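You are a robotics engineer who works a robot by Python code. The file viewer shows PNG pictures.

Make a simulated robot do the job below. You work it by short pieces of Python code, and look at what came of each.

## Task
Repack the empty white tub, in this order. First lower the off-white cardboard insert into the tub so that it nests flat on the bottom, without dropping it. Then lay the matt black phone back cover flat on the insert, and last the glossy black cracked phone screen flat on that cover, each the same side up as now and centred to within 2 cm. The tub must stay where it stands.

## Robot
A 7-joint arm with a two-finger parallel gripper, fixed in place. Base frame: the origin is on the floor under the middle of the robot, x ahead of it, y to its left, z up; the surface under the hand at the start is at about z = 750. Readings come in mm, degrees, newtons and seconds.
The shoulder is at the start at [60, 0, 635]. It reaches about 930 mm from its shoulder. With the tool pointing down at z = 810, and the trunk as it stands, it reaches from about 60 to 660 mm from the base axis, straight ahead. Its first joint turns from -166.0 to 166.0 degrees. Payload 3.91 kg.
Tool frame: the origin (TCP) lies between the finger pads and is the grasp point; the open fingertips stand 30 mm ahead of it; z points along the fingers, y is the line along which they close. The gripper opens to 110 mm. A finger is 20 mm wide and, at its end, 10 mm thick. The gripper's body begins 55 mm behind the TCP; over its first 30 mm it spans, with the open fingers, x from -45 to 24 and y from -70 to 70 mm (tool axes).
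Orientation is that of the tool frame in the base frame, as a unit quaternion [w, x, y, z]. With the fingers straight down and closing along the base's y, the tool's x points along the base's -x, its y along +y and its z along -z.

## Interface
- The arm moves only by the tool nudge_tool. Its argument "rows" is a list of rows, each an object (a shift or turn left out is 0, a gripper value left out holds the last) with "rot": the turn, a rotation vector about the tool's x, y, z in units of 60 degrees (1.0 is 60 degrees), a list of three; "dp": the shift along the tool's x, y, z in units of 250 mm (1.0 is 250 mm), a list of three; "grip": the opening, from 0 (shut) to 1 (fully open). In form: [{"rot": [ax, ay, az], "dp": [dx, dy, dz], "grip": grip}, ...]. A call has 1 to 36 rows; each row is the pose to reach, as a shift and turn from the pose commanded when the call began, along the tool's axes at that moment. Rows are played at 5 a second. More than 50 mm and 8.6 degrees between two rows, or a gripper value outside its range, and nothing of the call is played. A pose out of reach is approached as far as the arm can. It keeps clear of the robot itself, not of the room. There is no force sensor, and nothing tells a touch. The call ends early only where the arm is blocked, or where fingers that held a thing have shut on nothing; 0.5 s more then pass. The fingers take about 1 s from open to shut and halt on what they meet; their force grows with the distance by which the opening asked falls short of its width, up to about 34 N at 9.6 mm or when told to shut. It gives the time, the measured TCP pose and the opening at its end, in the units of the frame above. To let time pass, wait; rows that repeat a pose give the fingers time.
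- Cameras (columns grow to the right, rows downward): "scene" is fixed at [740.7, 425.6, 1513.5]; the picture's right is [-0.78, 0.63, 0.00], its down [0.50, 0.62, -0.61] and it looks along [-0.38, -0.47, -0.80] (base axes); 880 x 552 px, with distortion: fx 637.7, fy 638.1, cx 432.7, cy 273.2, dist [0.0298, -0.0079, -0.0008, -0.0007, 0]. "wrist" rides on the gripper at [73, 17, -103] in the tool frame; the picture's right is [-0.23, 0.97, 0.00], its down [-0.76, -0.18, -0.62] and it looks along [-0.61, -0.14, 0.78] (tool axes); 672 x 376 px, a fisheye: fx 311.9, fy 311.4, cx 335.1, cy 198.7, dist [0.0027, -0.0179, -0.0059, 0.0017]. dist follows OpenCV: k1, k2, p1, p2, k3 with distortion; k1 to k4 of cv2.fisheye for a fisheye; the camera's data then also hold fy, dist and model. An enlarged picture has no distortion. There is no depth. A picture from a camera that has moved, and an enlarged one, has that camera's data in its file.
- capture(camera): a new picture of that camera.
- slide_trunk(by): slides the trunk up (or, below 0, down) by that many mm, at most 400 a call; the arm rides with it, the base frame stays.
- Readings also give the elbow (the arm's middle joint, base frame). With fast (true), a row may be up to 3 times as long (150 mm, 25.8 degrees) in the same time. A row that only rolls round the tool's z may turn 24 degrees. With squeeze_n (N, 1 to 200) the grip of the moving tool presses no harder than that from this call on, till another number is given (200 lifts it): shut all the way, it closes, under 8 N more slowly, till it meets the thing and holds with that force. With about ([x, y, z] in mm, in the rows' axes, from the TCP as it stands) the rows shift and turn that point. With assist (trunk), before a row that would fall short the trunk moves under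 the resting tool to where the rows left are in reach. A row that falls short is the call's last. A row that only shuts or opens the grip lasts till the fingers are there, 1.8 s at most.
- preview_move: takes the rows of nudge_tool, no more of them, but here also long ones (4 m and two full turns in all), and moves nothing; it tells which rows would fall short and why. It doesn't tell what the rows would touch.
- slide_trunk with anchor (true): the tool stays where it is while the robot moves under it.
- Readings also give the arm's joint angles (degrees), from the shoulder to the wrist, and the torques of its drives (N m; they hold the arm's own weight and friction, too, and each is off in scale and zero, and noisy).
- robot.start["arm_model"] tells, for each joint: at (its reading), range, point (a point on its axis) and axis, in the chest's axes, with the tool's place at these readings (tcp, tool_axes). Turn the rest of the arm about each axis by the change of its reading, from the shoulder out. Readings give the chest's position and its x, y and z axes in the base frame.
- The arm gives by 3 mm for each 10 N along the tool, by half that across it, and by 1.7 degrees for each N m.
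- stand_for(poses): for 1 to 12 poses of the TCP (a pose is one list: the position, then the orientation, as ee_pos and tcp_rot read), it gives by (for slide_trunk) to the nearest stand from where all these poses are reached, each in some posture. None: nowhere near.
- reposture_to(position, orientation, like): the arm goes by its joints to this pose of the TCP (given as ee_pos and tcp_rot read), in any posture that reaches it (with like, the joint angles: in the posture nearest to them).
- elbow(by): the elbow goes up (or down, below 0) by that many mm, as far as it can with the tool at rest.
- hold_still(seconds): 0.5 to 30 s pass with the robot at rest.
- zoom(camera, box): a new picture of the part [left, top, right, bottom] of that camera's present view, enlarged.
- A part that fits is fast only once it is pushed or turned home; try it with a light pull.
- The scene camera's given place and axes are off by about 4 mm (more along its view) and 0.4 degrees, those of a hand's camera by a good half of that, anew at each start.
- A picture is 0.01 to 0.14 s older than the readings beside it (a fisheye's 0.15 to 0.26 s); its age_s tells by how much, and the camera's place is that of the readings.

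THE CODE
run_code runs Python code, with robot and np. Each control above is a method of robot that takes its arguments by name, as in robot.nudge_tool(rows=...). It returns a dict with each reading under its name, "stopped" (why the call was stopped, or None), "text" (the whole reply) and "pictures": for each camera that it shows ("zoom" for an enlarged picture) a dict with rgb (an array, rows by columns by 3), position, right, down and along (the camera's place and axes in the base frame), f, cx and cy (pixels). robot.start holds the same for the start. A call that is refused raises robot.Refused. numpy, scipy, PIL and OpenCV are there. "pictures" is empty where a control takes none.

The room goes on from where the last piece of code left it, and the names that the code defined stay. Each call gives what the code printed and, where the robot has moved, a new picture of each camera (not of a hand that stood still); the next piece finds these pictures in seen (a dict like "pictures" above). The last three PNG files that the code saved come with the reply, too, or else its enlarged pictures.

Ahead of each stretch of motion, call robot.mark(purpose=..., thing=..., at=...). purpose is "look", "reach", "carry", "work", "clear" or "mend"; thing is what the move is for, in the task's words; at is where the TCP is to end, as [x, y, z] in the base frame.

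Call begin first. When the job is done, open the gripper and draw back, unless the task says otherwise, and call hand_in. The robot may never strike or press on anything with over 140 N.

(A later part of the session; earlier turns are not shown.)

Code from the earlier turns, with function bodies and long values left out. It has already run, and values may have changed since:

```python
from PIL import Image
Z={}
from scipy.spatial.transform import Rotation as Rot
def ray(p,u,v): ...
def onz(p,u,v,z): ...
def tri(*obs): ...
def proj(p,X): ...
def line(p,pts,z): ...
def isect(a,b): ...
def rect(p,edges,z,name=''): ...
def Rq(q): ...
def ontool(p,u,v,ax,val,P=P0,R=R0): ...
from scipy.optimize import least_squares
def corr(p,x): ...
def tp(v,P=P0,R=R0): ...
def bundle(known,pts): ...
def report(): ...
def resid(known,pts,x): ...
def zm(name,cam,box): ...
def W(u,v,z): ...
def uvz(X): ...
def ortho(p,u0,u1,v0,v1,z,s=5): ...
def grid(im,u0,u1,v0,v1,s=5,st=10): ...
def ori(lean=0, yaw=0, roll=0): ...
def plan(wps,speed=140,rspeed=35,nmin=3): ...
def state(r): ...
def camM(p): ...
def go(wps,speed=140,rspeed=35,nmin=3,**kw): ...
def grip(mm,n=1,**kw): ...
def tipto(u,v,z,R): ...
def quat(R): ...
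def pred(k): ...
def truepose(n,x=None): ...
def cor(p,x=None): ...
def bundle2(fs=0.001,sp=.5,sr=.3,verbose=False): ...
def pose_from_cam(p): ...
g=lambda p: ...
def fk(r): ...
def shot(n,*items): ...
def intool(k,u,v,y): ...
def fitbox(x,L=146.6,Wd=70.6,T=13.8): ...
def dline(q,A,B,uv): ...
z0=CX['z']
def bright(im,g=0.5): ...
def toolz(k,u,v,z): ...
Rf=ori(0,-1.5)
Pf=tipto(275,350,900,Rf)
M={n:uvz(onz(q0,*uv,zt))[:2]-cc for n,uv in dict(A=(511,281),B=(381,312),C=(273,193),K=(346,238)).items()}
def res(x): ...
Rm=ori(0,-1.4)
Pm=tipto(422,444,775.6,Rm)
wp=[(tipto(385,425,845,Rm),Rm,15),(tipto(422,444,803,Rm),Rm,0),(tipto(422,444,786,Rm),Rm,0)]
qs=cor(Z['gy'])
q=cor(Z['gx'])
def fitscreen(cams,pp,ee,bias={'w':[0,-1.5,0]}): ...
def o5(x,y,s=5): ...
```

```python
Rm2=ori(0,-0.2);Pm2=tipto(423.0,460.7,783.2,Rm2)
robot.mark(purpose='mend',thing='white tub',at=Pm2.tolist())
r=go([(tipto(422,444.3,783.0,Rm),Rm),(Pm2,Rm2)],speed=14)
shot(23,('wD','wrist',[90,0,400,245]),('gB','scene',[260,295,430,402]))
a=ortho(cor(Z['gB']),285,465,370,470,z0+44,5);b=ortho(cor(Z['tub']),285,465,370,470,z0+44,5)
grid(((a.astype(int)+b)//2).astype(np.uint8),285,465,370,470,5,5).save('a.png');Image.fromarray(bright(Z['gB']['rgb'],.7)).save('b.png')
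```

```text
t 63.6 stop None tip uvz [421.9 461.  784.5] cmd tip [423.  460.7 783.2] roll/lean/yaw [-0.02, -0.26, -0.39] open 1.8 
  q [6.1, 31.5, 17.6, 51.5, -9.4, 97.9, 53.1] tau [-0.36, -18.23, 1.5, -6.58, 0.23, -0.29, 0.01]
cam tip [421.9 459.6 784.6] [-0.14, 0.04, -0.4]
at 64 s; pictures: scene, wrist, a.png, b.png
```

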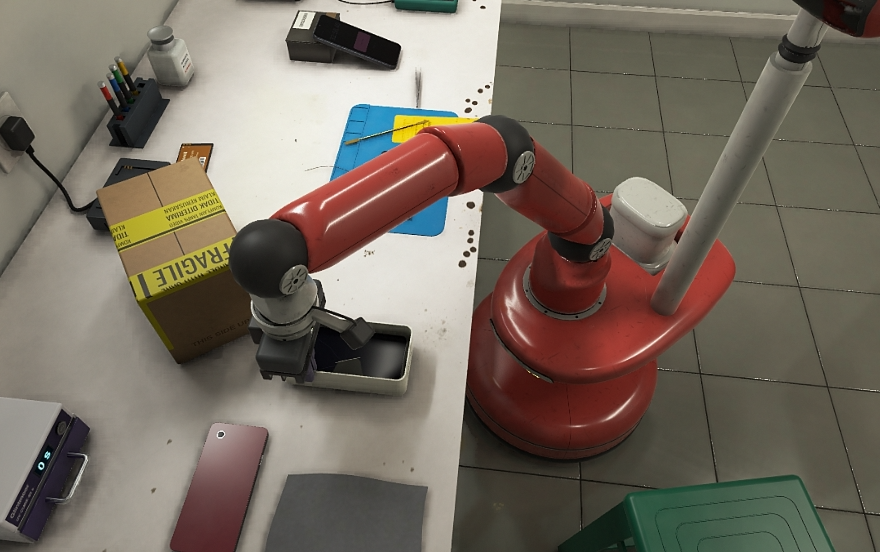

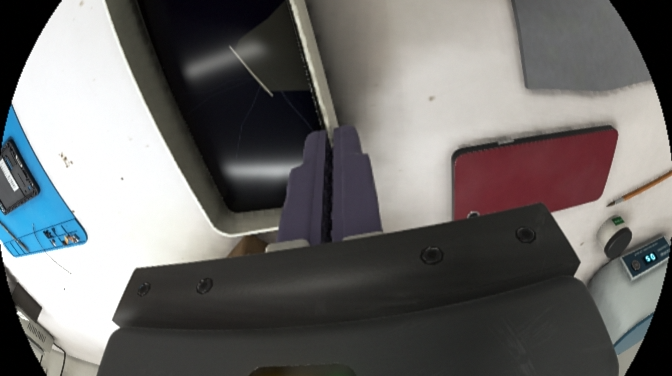

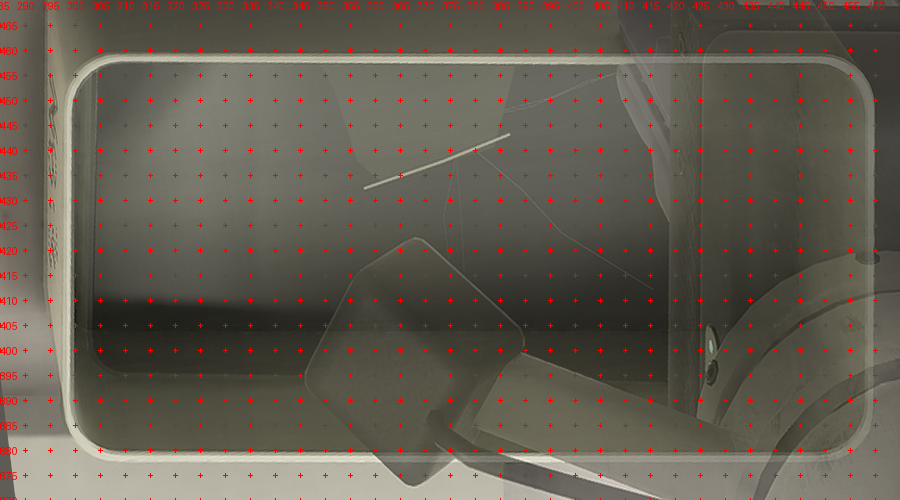

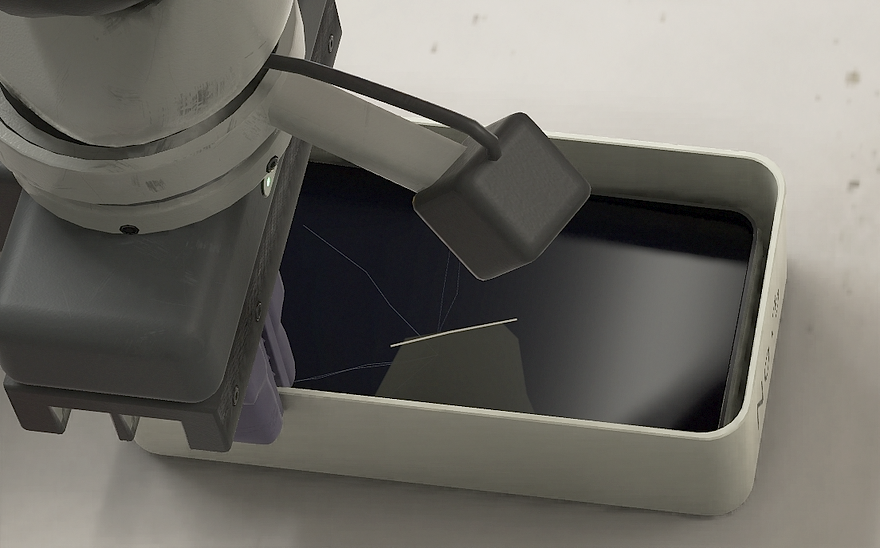

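```python
Pm3=tipto(423.0,460.7,774.8,Rm2)
robot.mark(purpose='mend',thing='glossy black cracked phone screen',at=Pm3.tolist())
r=grip(22)
assert abs(r['opening']-22)<3
r=go([(Pm3,Rm2)],speed=8)
def look(n,z=775.0):
    shot(n,('w%d'%n,'wrist',[90,0,400,245]),('g%d'%n,'scene',[260,295,430,402]))
    grid(bright(ortho(cor(Z['g%d'%n]),285,465,370,470,z,5),.45),285,465,370,470,5,5).save('a.png')
    grid(bright(ortho(cor(Z['w%d'%n]),285,465,370,470,z,5),.45),285,465,370,470,5,5).save('b.png')
    Image.fromarray(bright(Z['g%d'%n]['rgb'],.55)).save('c.png')
look(24)
```

```text
t 64.4 stop None tip uvz [422.3 461.1 783.9] cmd tip [423.  460.7 783.2] roll/lean/yaw [0.36, 0.03, -0.54] open 21.9 
  q [6.4, 31.3, 17.7, 51.9, -9.1, 97.4, 53.0] tau [-0.96, -18.63, 1.28, -7.49, 0.0, 0.09, 0.04]
t 66.3 stop None tip uvz [423.5 460.3 776.1] cmd tip [423.  460.7 774.8] roll/lean/yaw [0.36, 0.03, -0.54] open 21.9 
  q [6.7, 30.8, 17.7, 54.0, -8.9, 95.7, 53.0] tau [-0.02, -18.44, 1.15, -7.07, 0.05, -0.06, -0.02]
cam tip [422.8 459.8 776.3] [0.21, 0.08, -0.45]
at 66 s; pictures: scene, wrist, a.png, b.png, c.png
```

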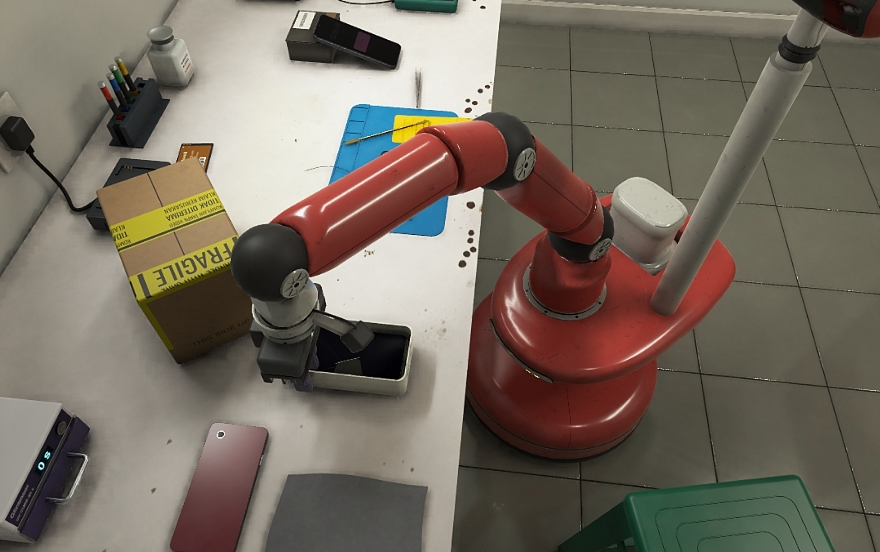

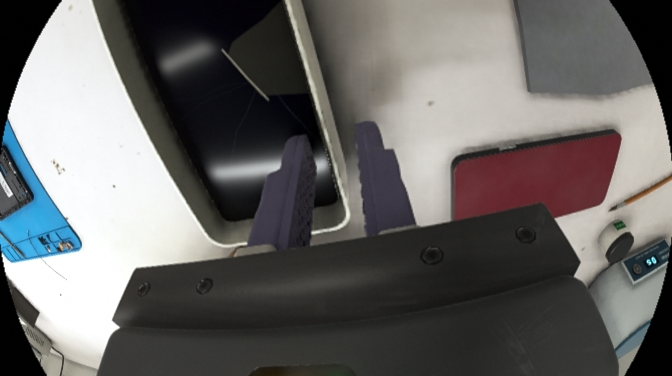

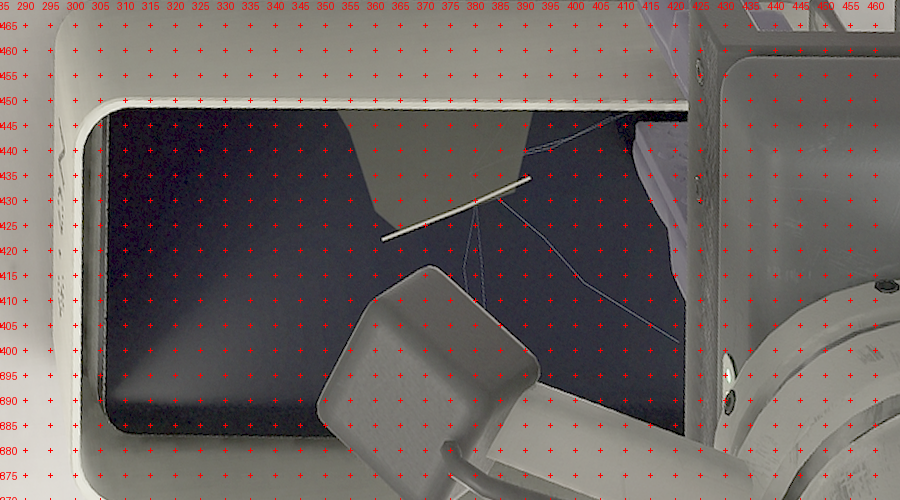

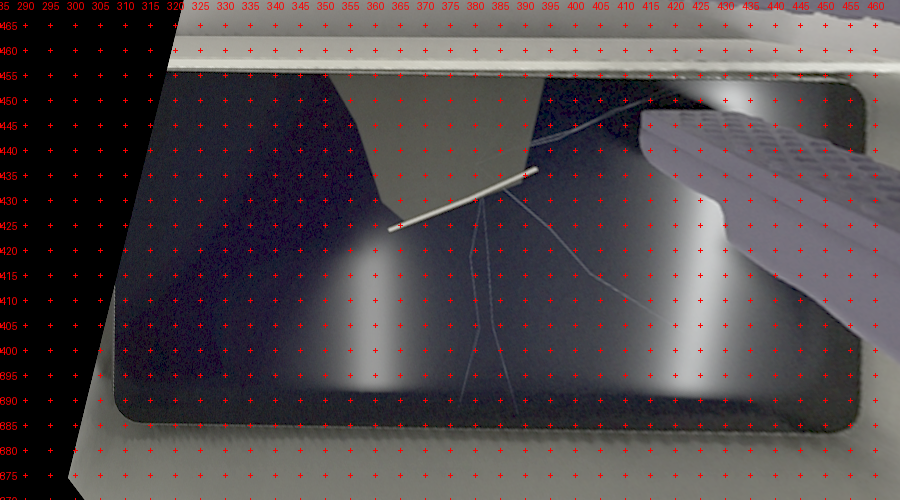

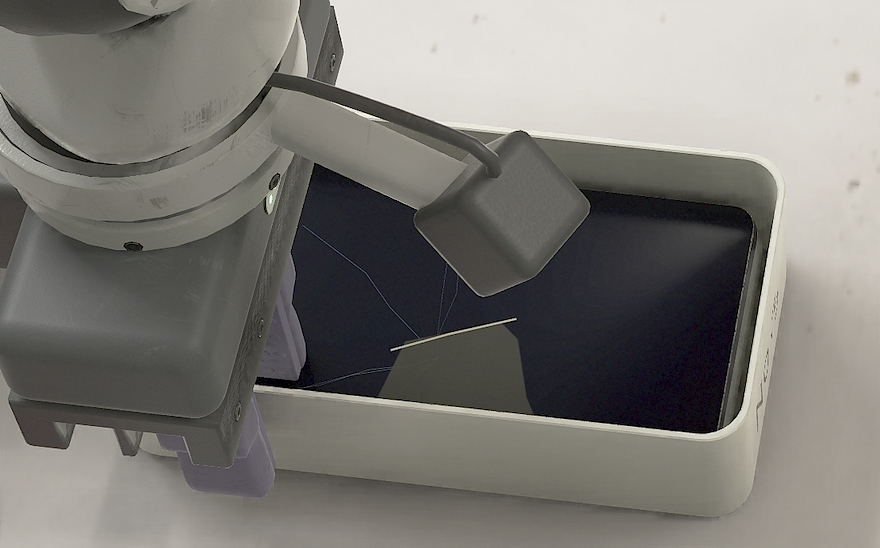

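```python
def o5(x,y,s=5): return W(285+x/s,470-y/s,775.0)
fitscreen({'s':qs['position'],'w':cor(Z['w24'])['position']},
 [('s','A',o5(382,240)),('s','B',o5(530,178)),('s','C',o5(679,342)),('s','K',o5(583,282)),('w','A',o5(389,230)),('w','B',o5(537,168)),('w','K',o5(590,273))],
 [('s',0,-75.1,o5(108,130)),('s',0,-75.1,o5(106,395)),('s',1,-35.3,o5(140,433)),('s',1,-35.3,o5(330,436)),('w',1,35.3,o5(170,72)),('w',1,35.3,o5(820,82)),('w',0,75.1,o5(866,115)),('w',0,75.1,o5(861,390)),('w',1,-35.3,o5(800,432)),('w',1,-35.3,o5(160,423)),('w',0,-75.1,o5(114,350))])
shot(24,('wE','wrist',[90,0,200,80]),('gC','scene',[380,320,420,350]),('wF','wrist',[260,0,360,160]))
for k,n in (('wE','a'),('gC','b'),('wF','c')): Image.fromarray(bright(Z[k]['rgb'],.4)).save(n+'.png')
```

```text
[381.56, 416.87, 774.56, 0.85, -0.18, -0.78, -1.24, -0.67, -0.04] 6.990433384784746 [0.2 0.4 0.8 0.4 0.2 0.1]
-75.1 -35.3 [306.  382.6 773.8]
-75.1 35.3 [306.9 453.2 774.9]
75.1 -35.3 [456.2 380.6 774.3]
75.1 35.3 [457.1 451.1 775.3]
cam tip [422.8 459.8 776.3] [0.21, 0.08, -0.45]
at 66 s; pictures: a.png, b.png, c.png
```

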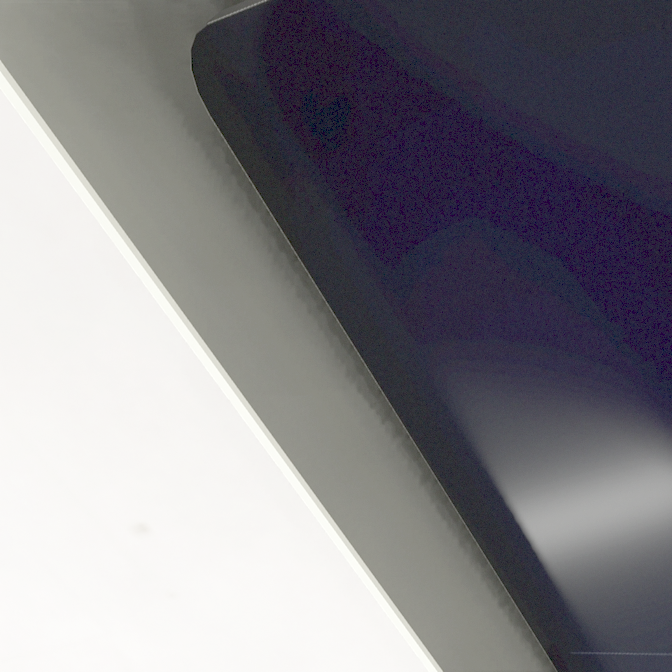

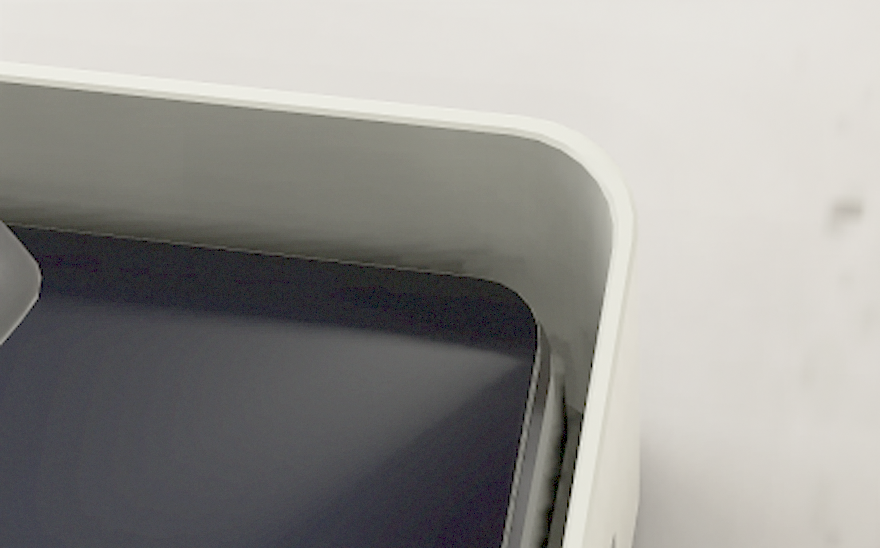

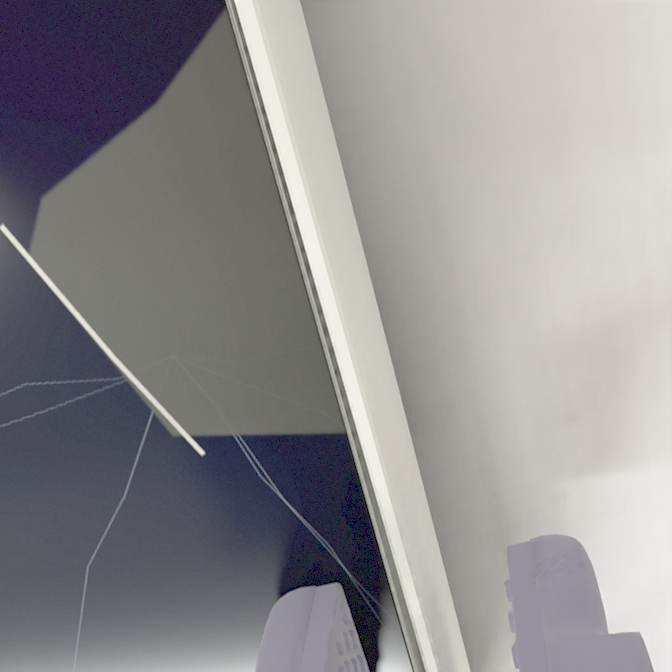

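```python
robot.mark(purpose='clear',thing='glossy black cracked phone screen',at=Pf.tolist())
r=go([(tipto(423,460.7,812,Rm2),Rm2)],speed=35)
look(25)
```

```text
t 68.1 stop None tip uvz [423.2 460.2 813.5] cmd tip [423.  460.7 812. ] roll/lean/yaw [0.36, 0.03, -0.54] open 21.9 
  q [5.0, 33.2, 17.2, 43.6, -9.5, 103.7, 52.6] tau [-0.67, -19.84, 1.2, -7.17, 0.08, 0.08, 0.0]
cam tip [421.7 460.8 813. ] [0.36, 0.1, -0.38]
at 68 s; pictures: scene, wrist, a.png, b.png, c.png
```

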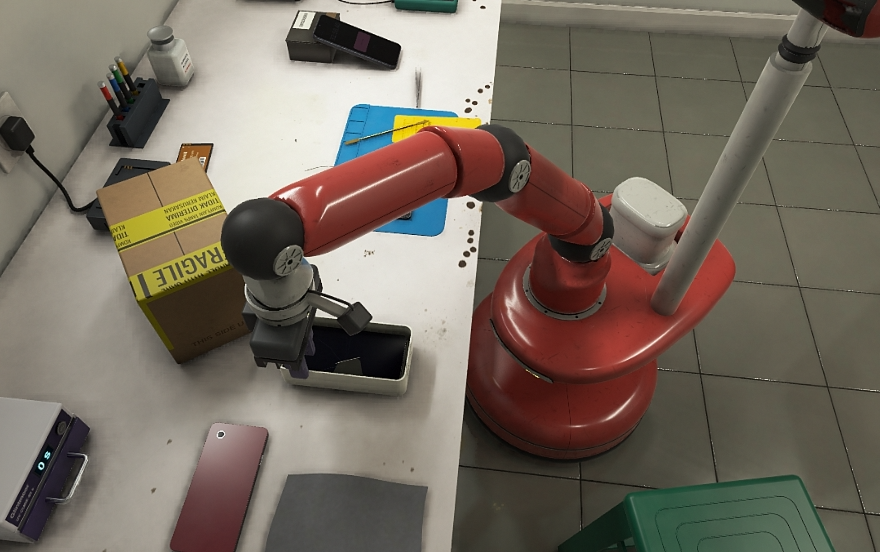

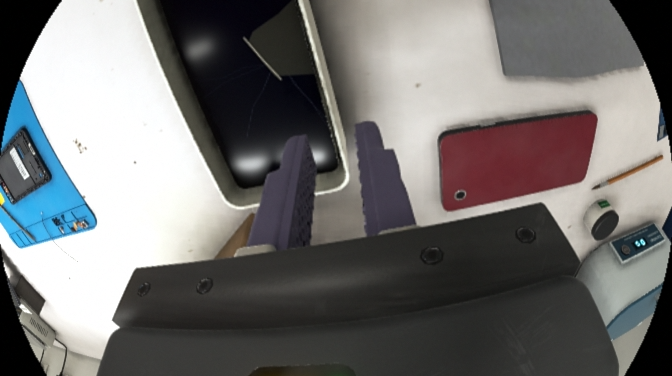

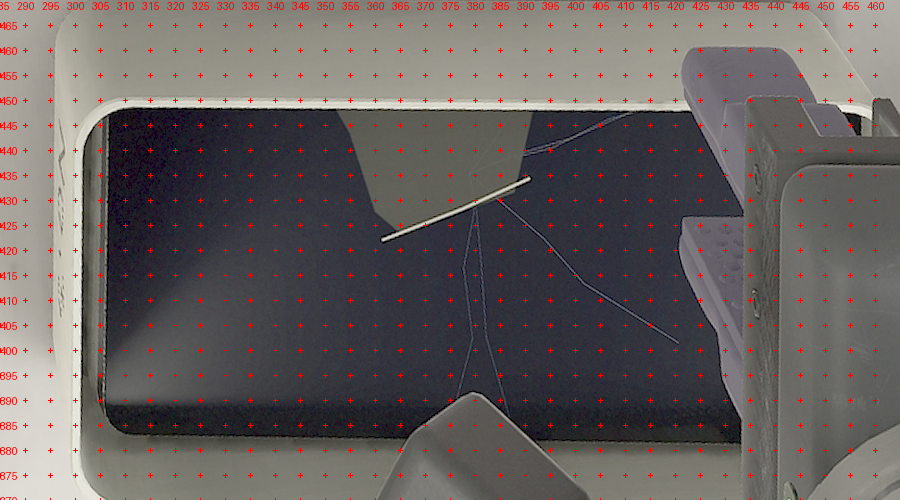

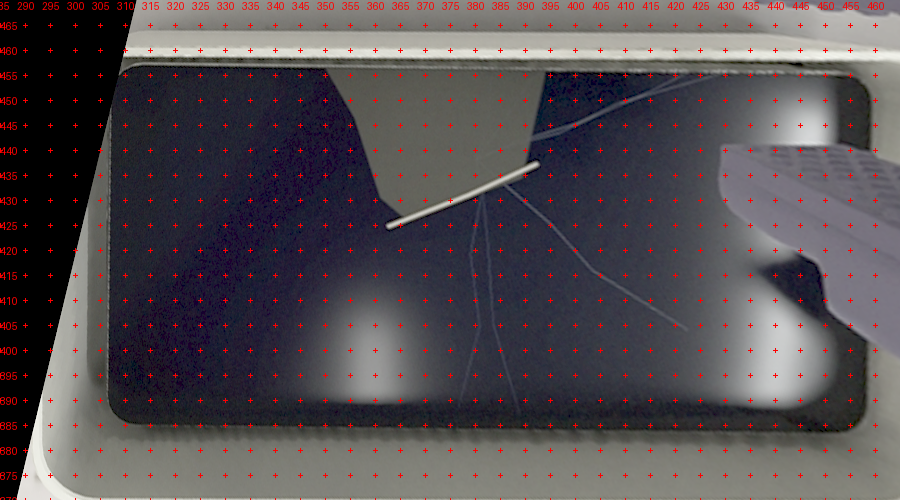

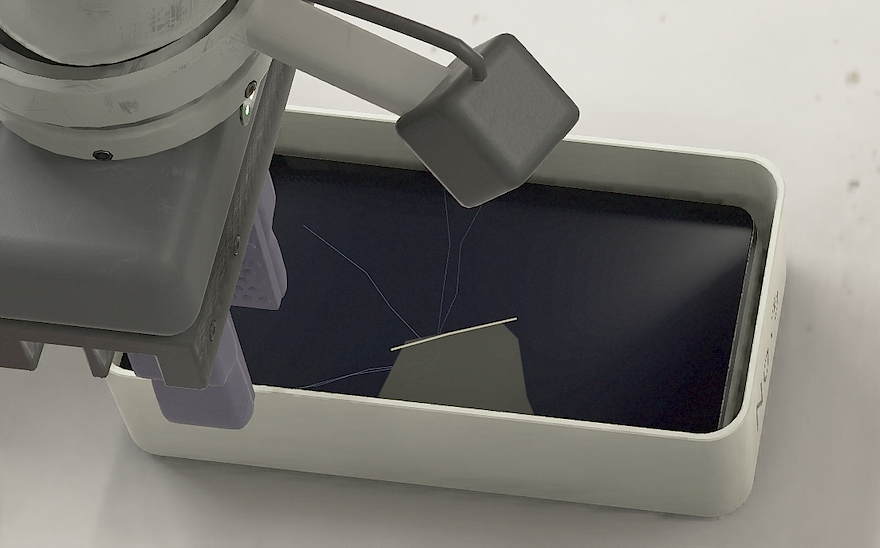

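```python
r=go([(Pf,Rf,110)],speed=130,squeeze_n=200)
shot(26,('w26','wrist',[330,60,560,240]),('g26','scene',[270,305,420,400]))
Image.fromarray(Z['g26']['rgb']).save('a.png')
a=robot.capture(camera='scene')['pictures']['scene']['rgb'];b=robot.start['pictures']['scene']['rgb']
Image.fromarray(np.clip(np.abs(a.astype(int)-b)*3,0,255).astype(np.uint8)).save('b.png')
Image.fromarray(bright(Z['w26']['rgb'],.6)).save('c.png')
```

```text
t 70.8 stop None tip uvz [273.3 348.7 902.1] cmd tip [275. 350. 900.] roll/lean/yaw [0.17, 0.19, -1.67] open 108.4 
  q [8.2, 3.7, 17.3, 70.6, -0.9, 105.9, 55.4] tau [-0.69, -9.28, 0.49, -7.12, 0.07, 0.11, 0.04]
cam tip [273.6 348.6 901. ] [0.01, 0.45, -1.48]
at 71 s; pictures: scene, wrist, a.png, b.png, c.png
```

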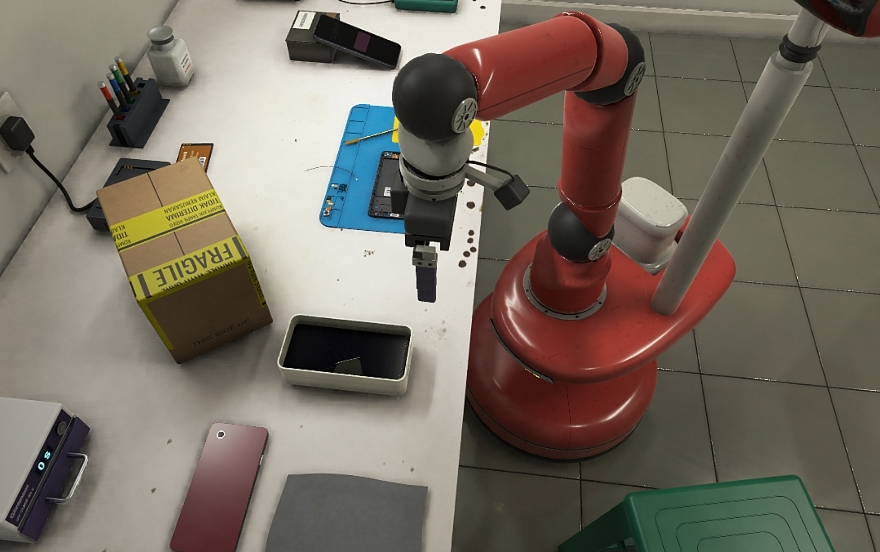

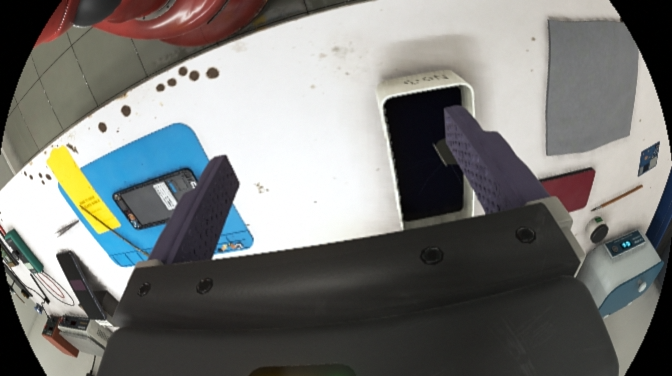

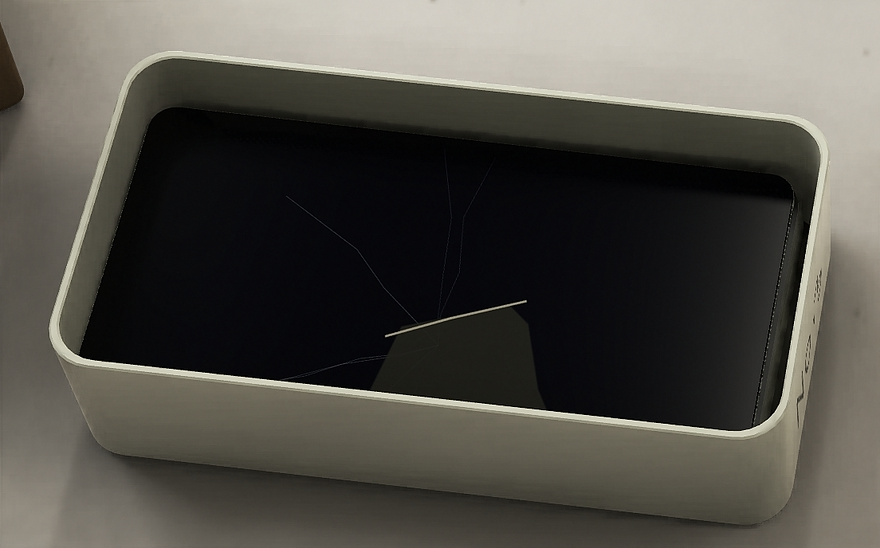

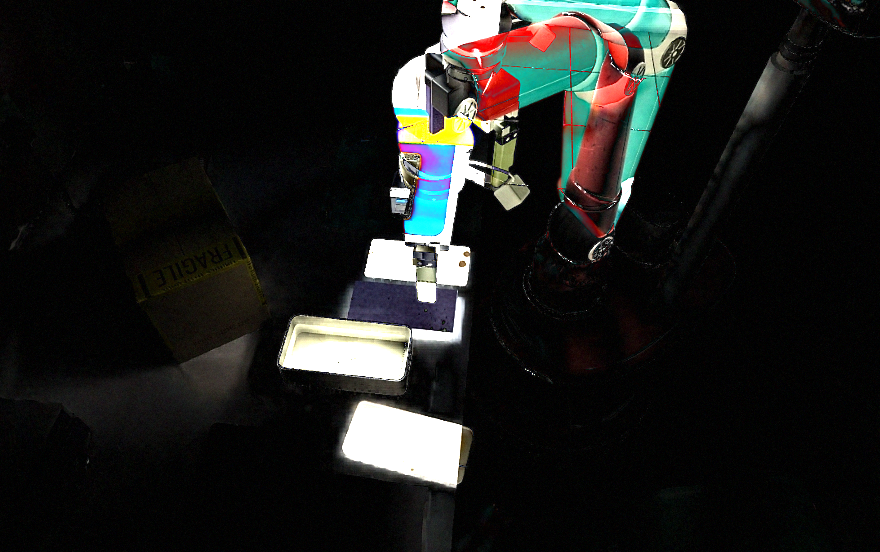

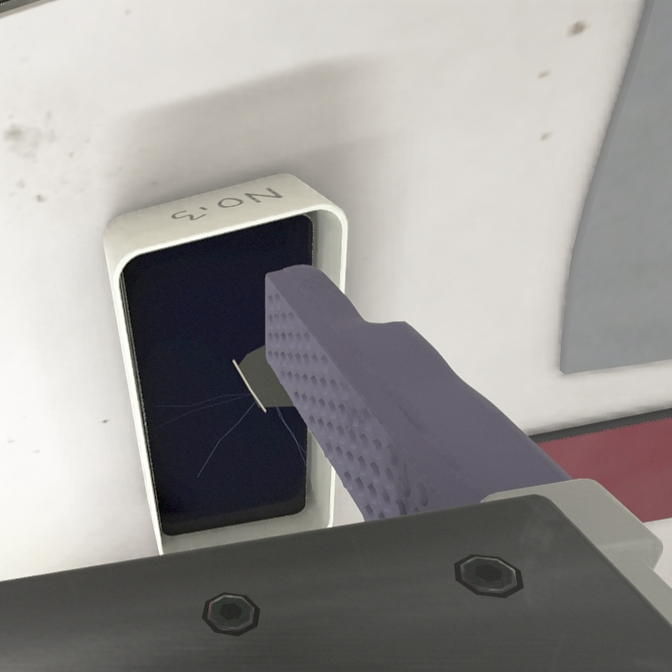

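Request:
hand_in()

```text
Handed in.
```

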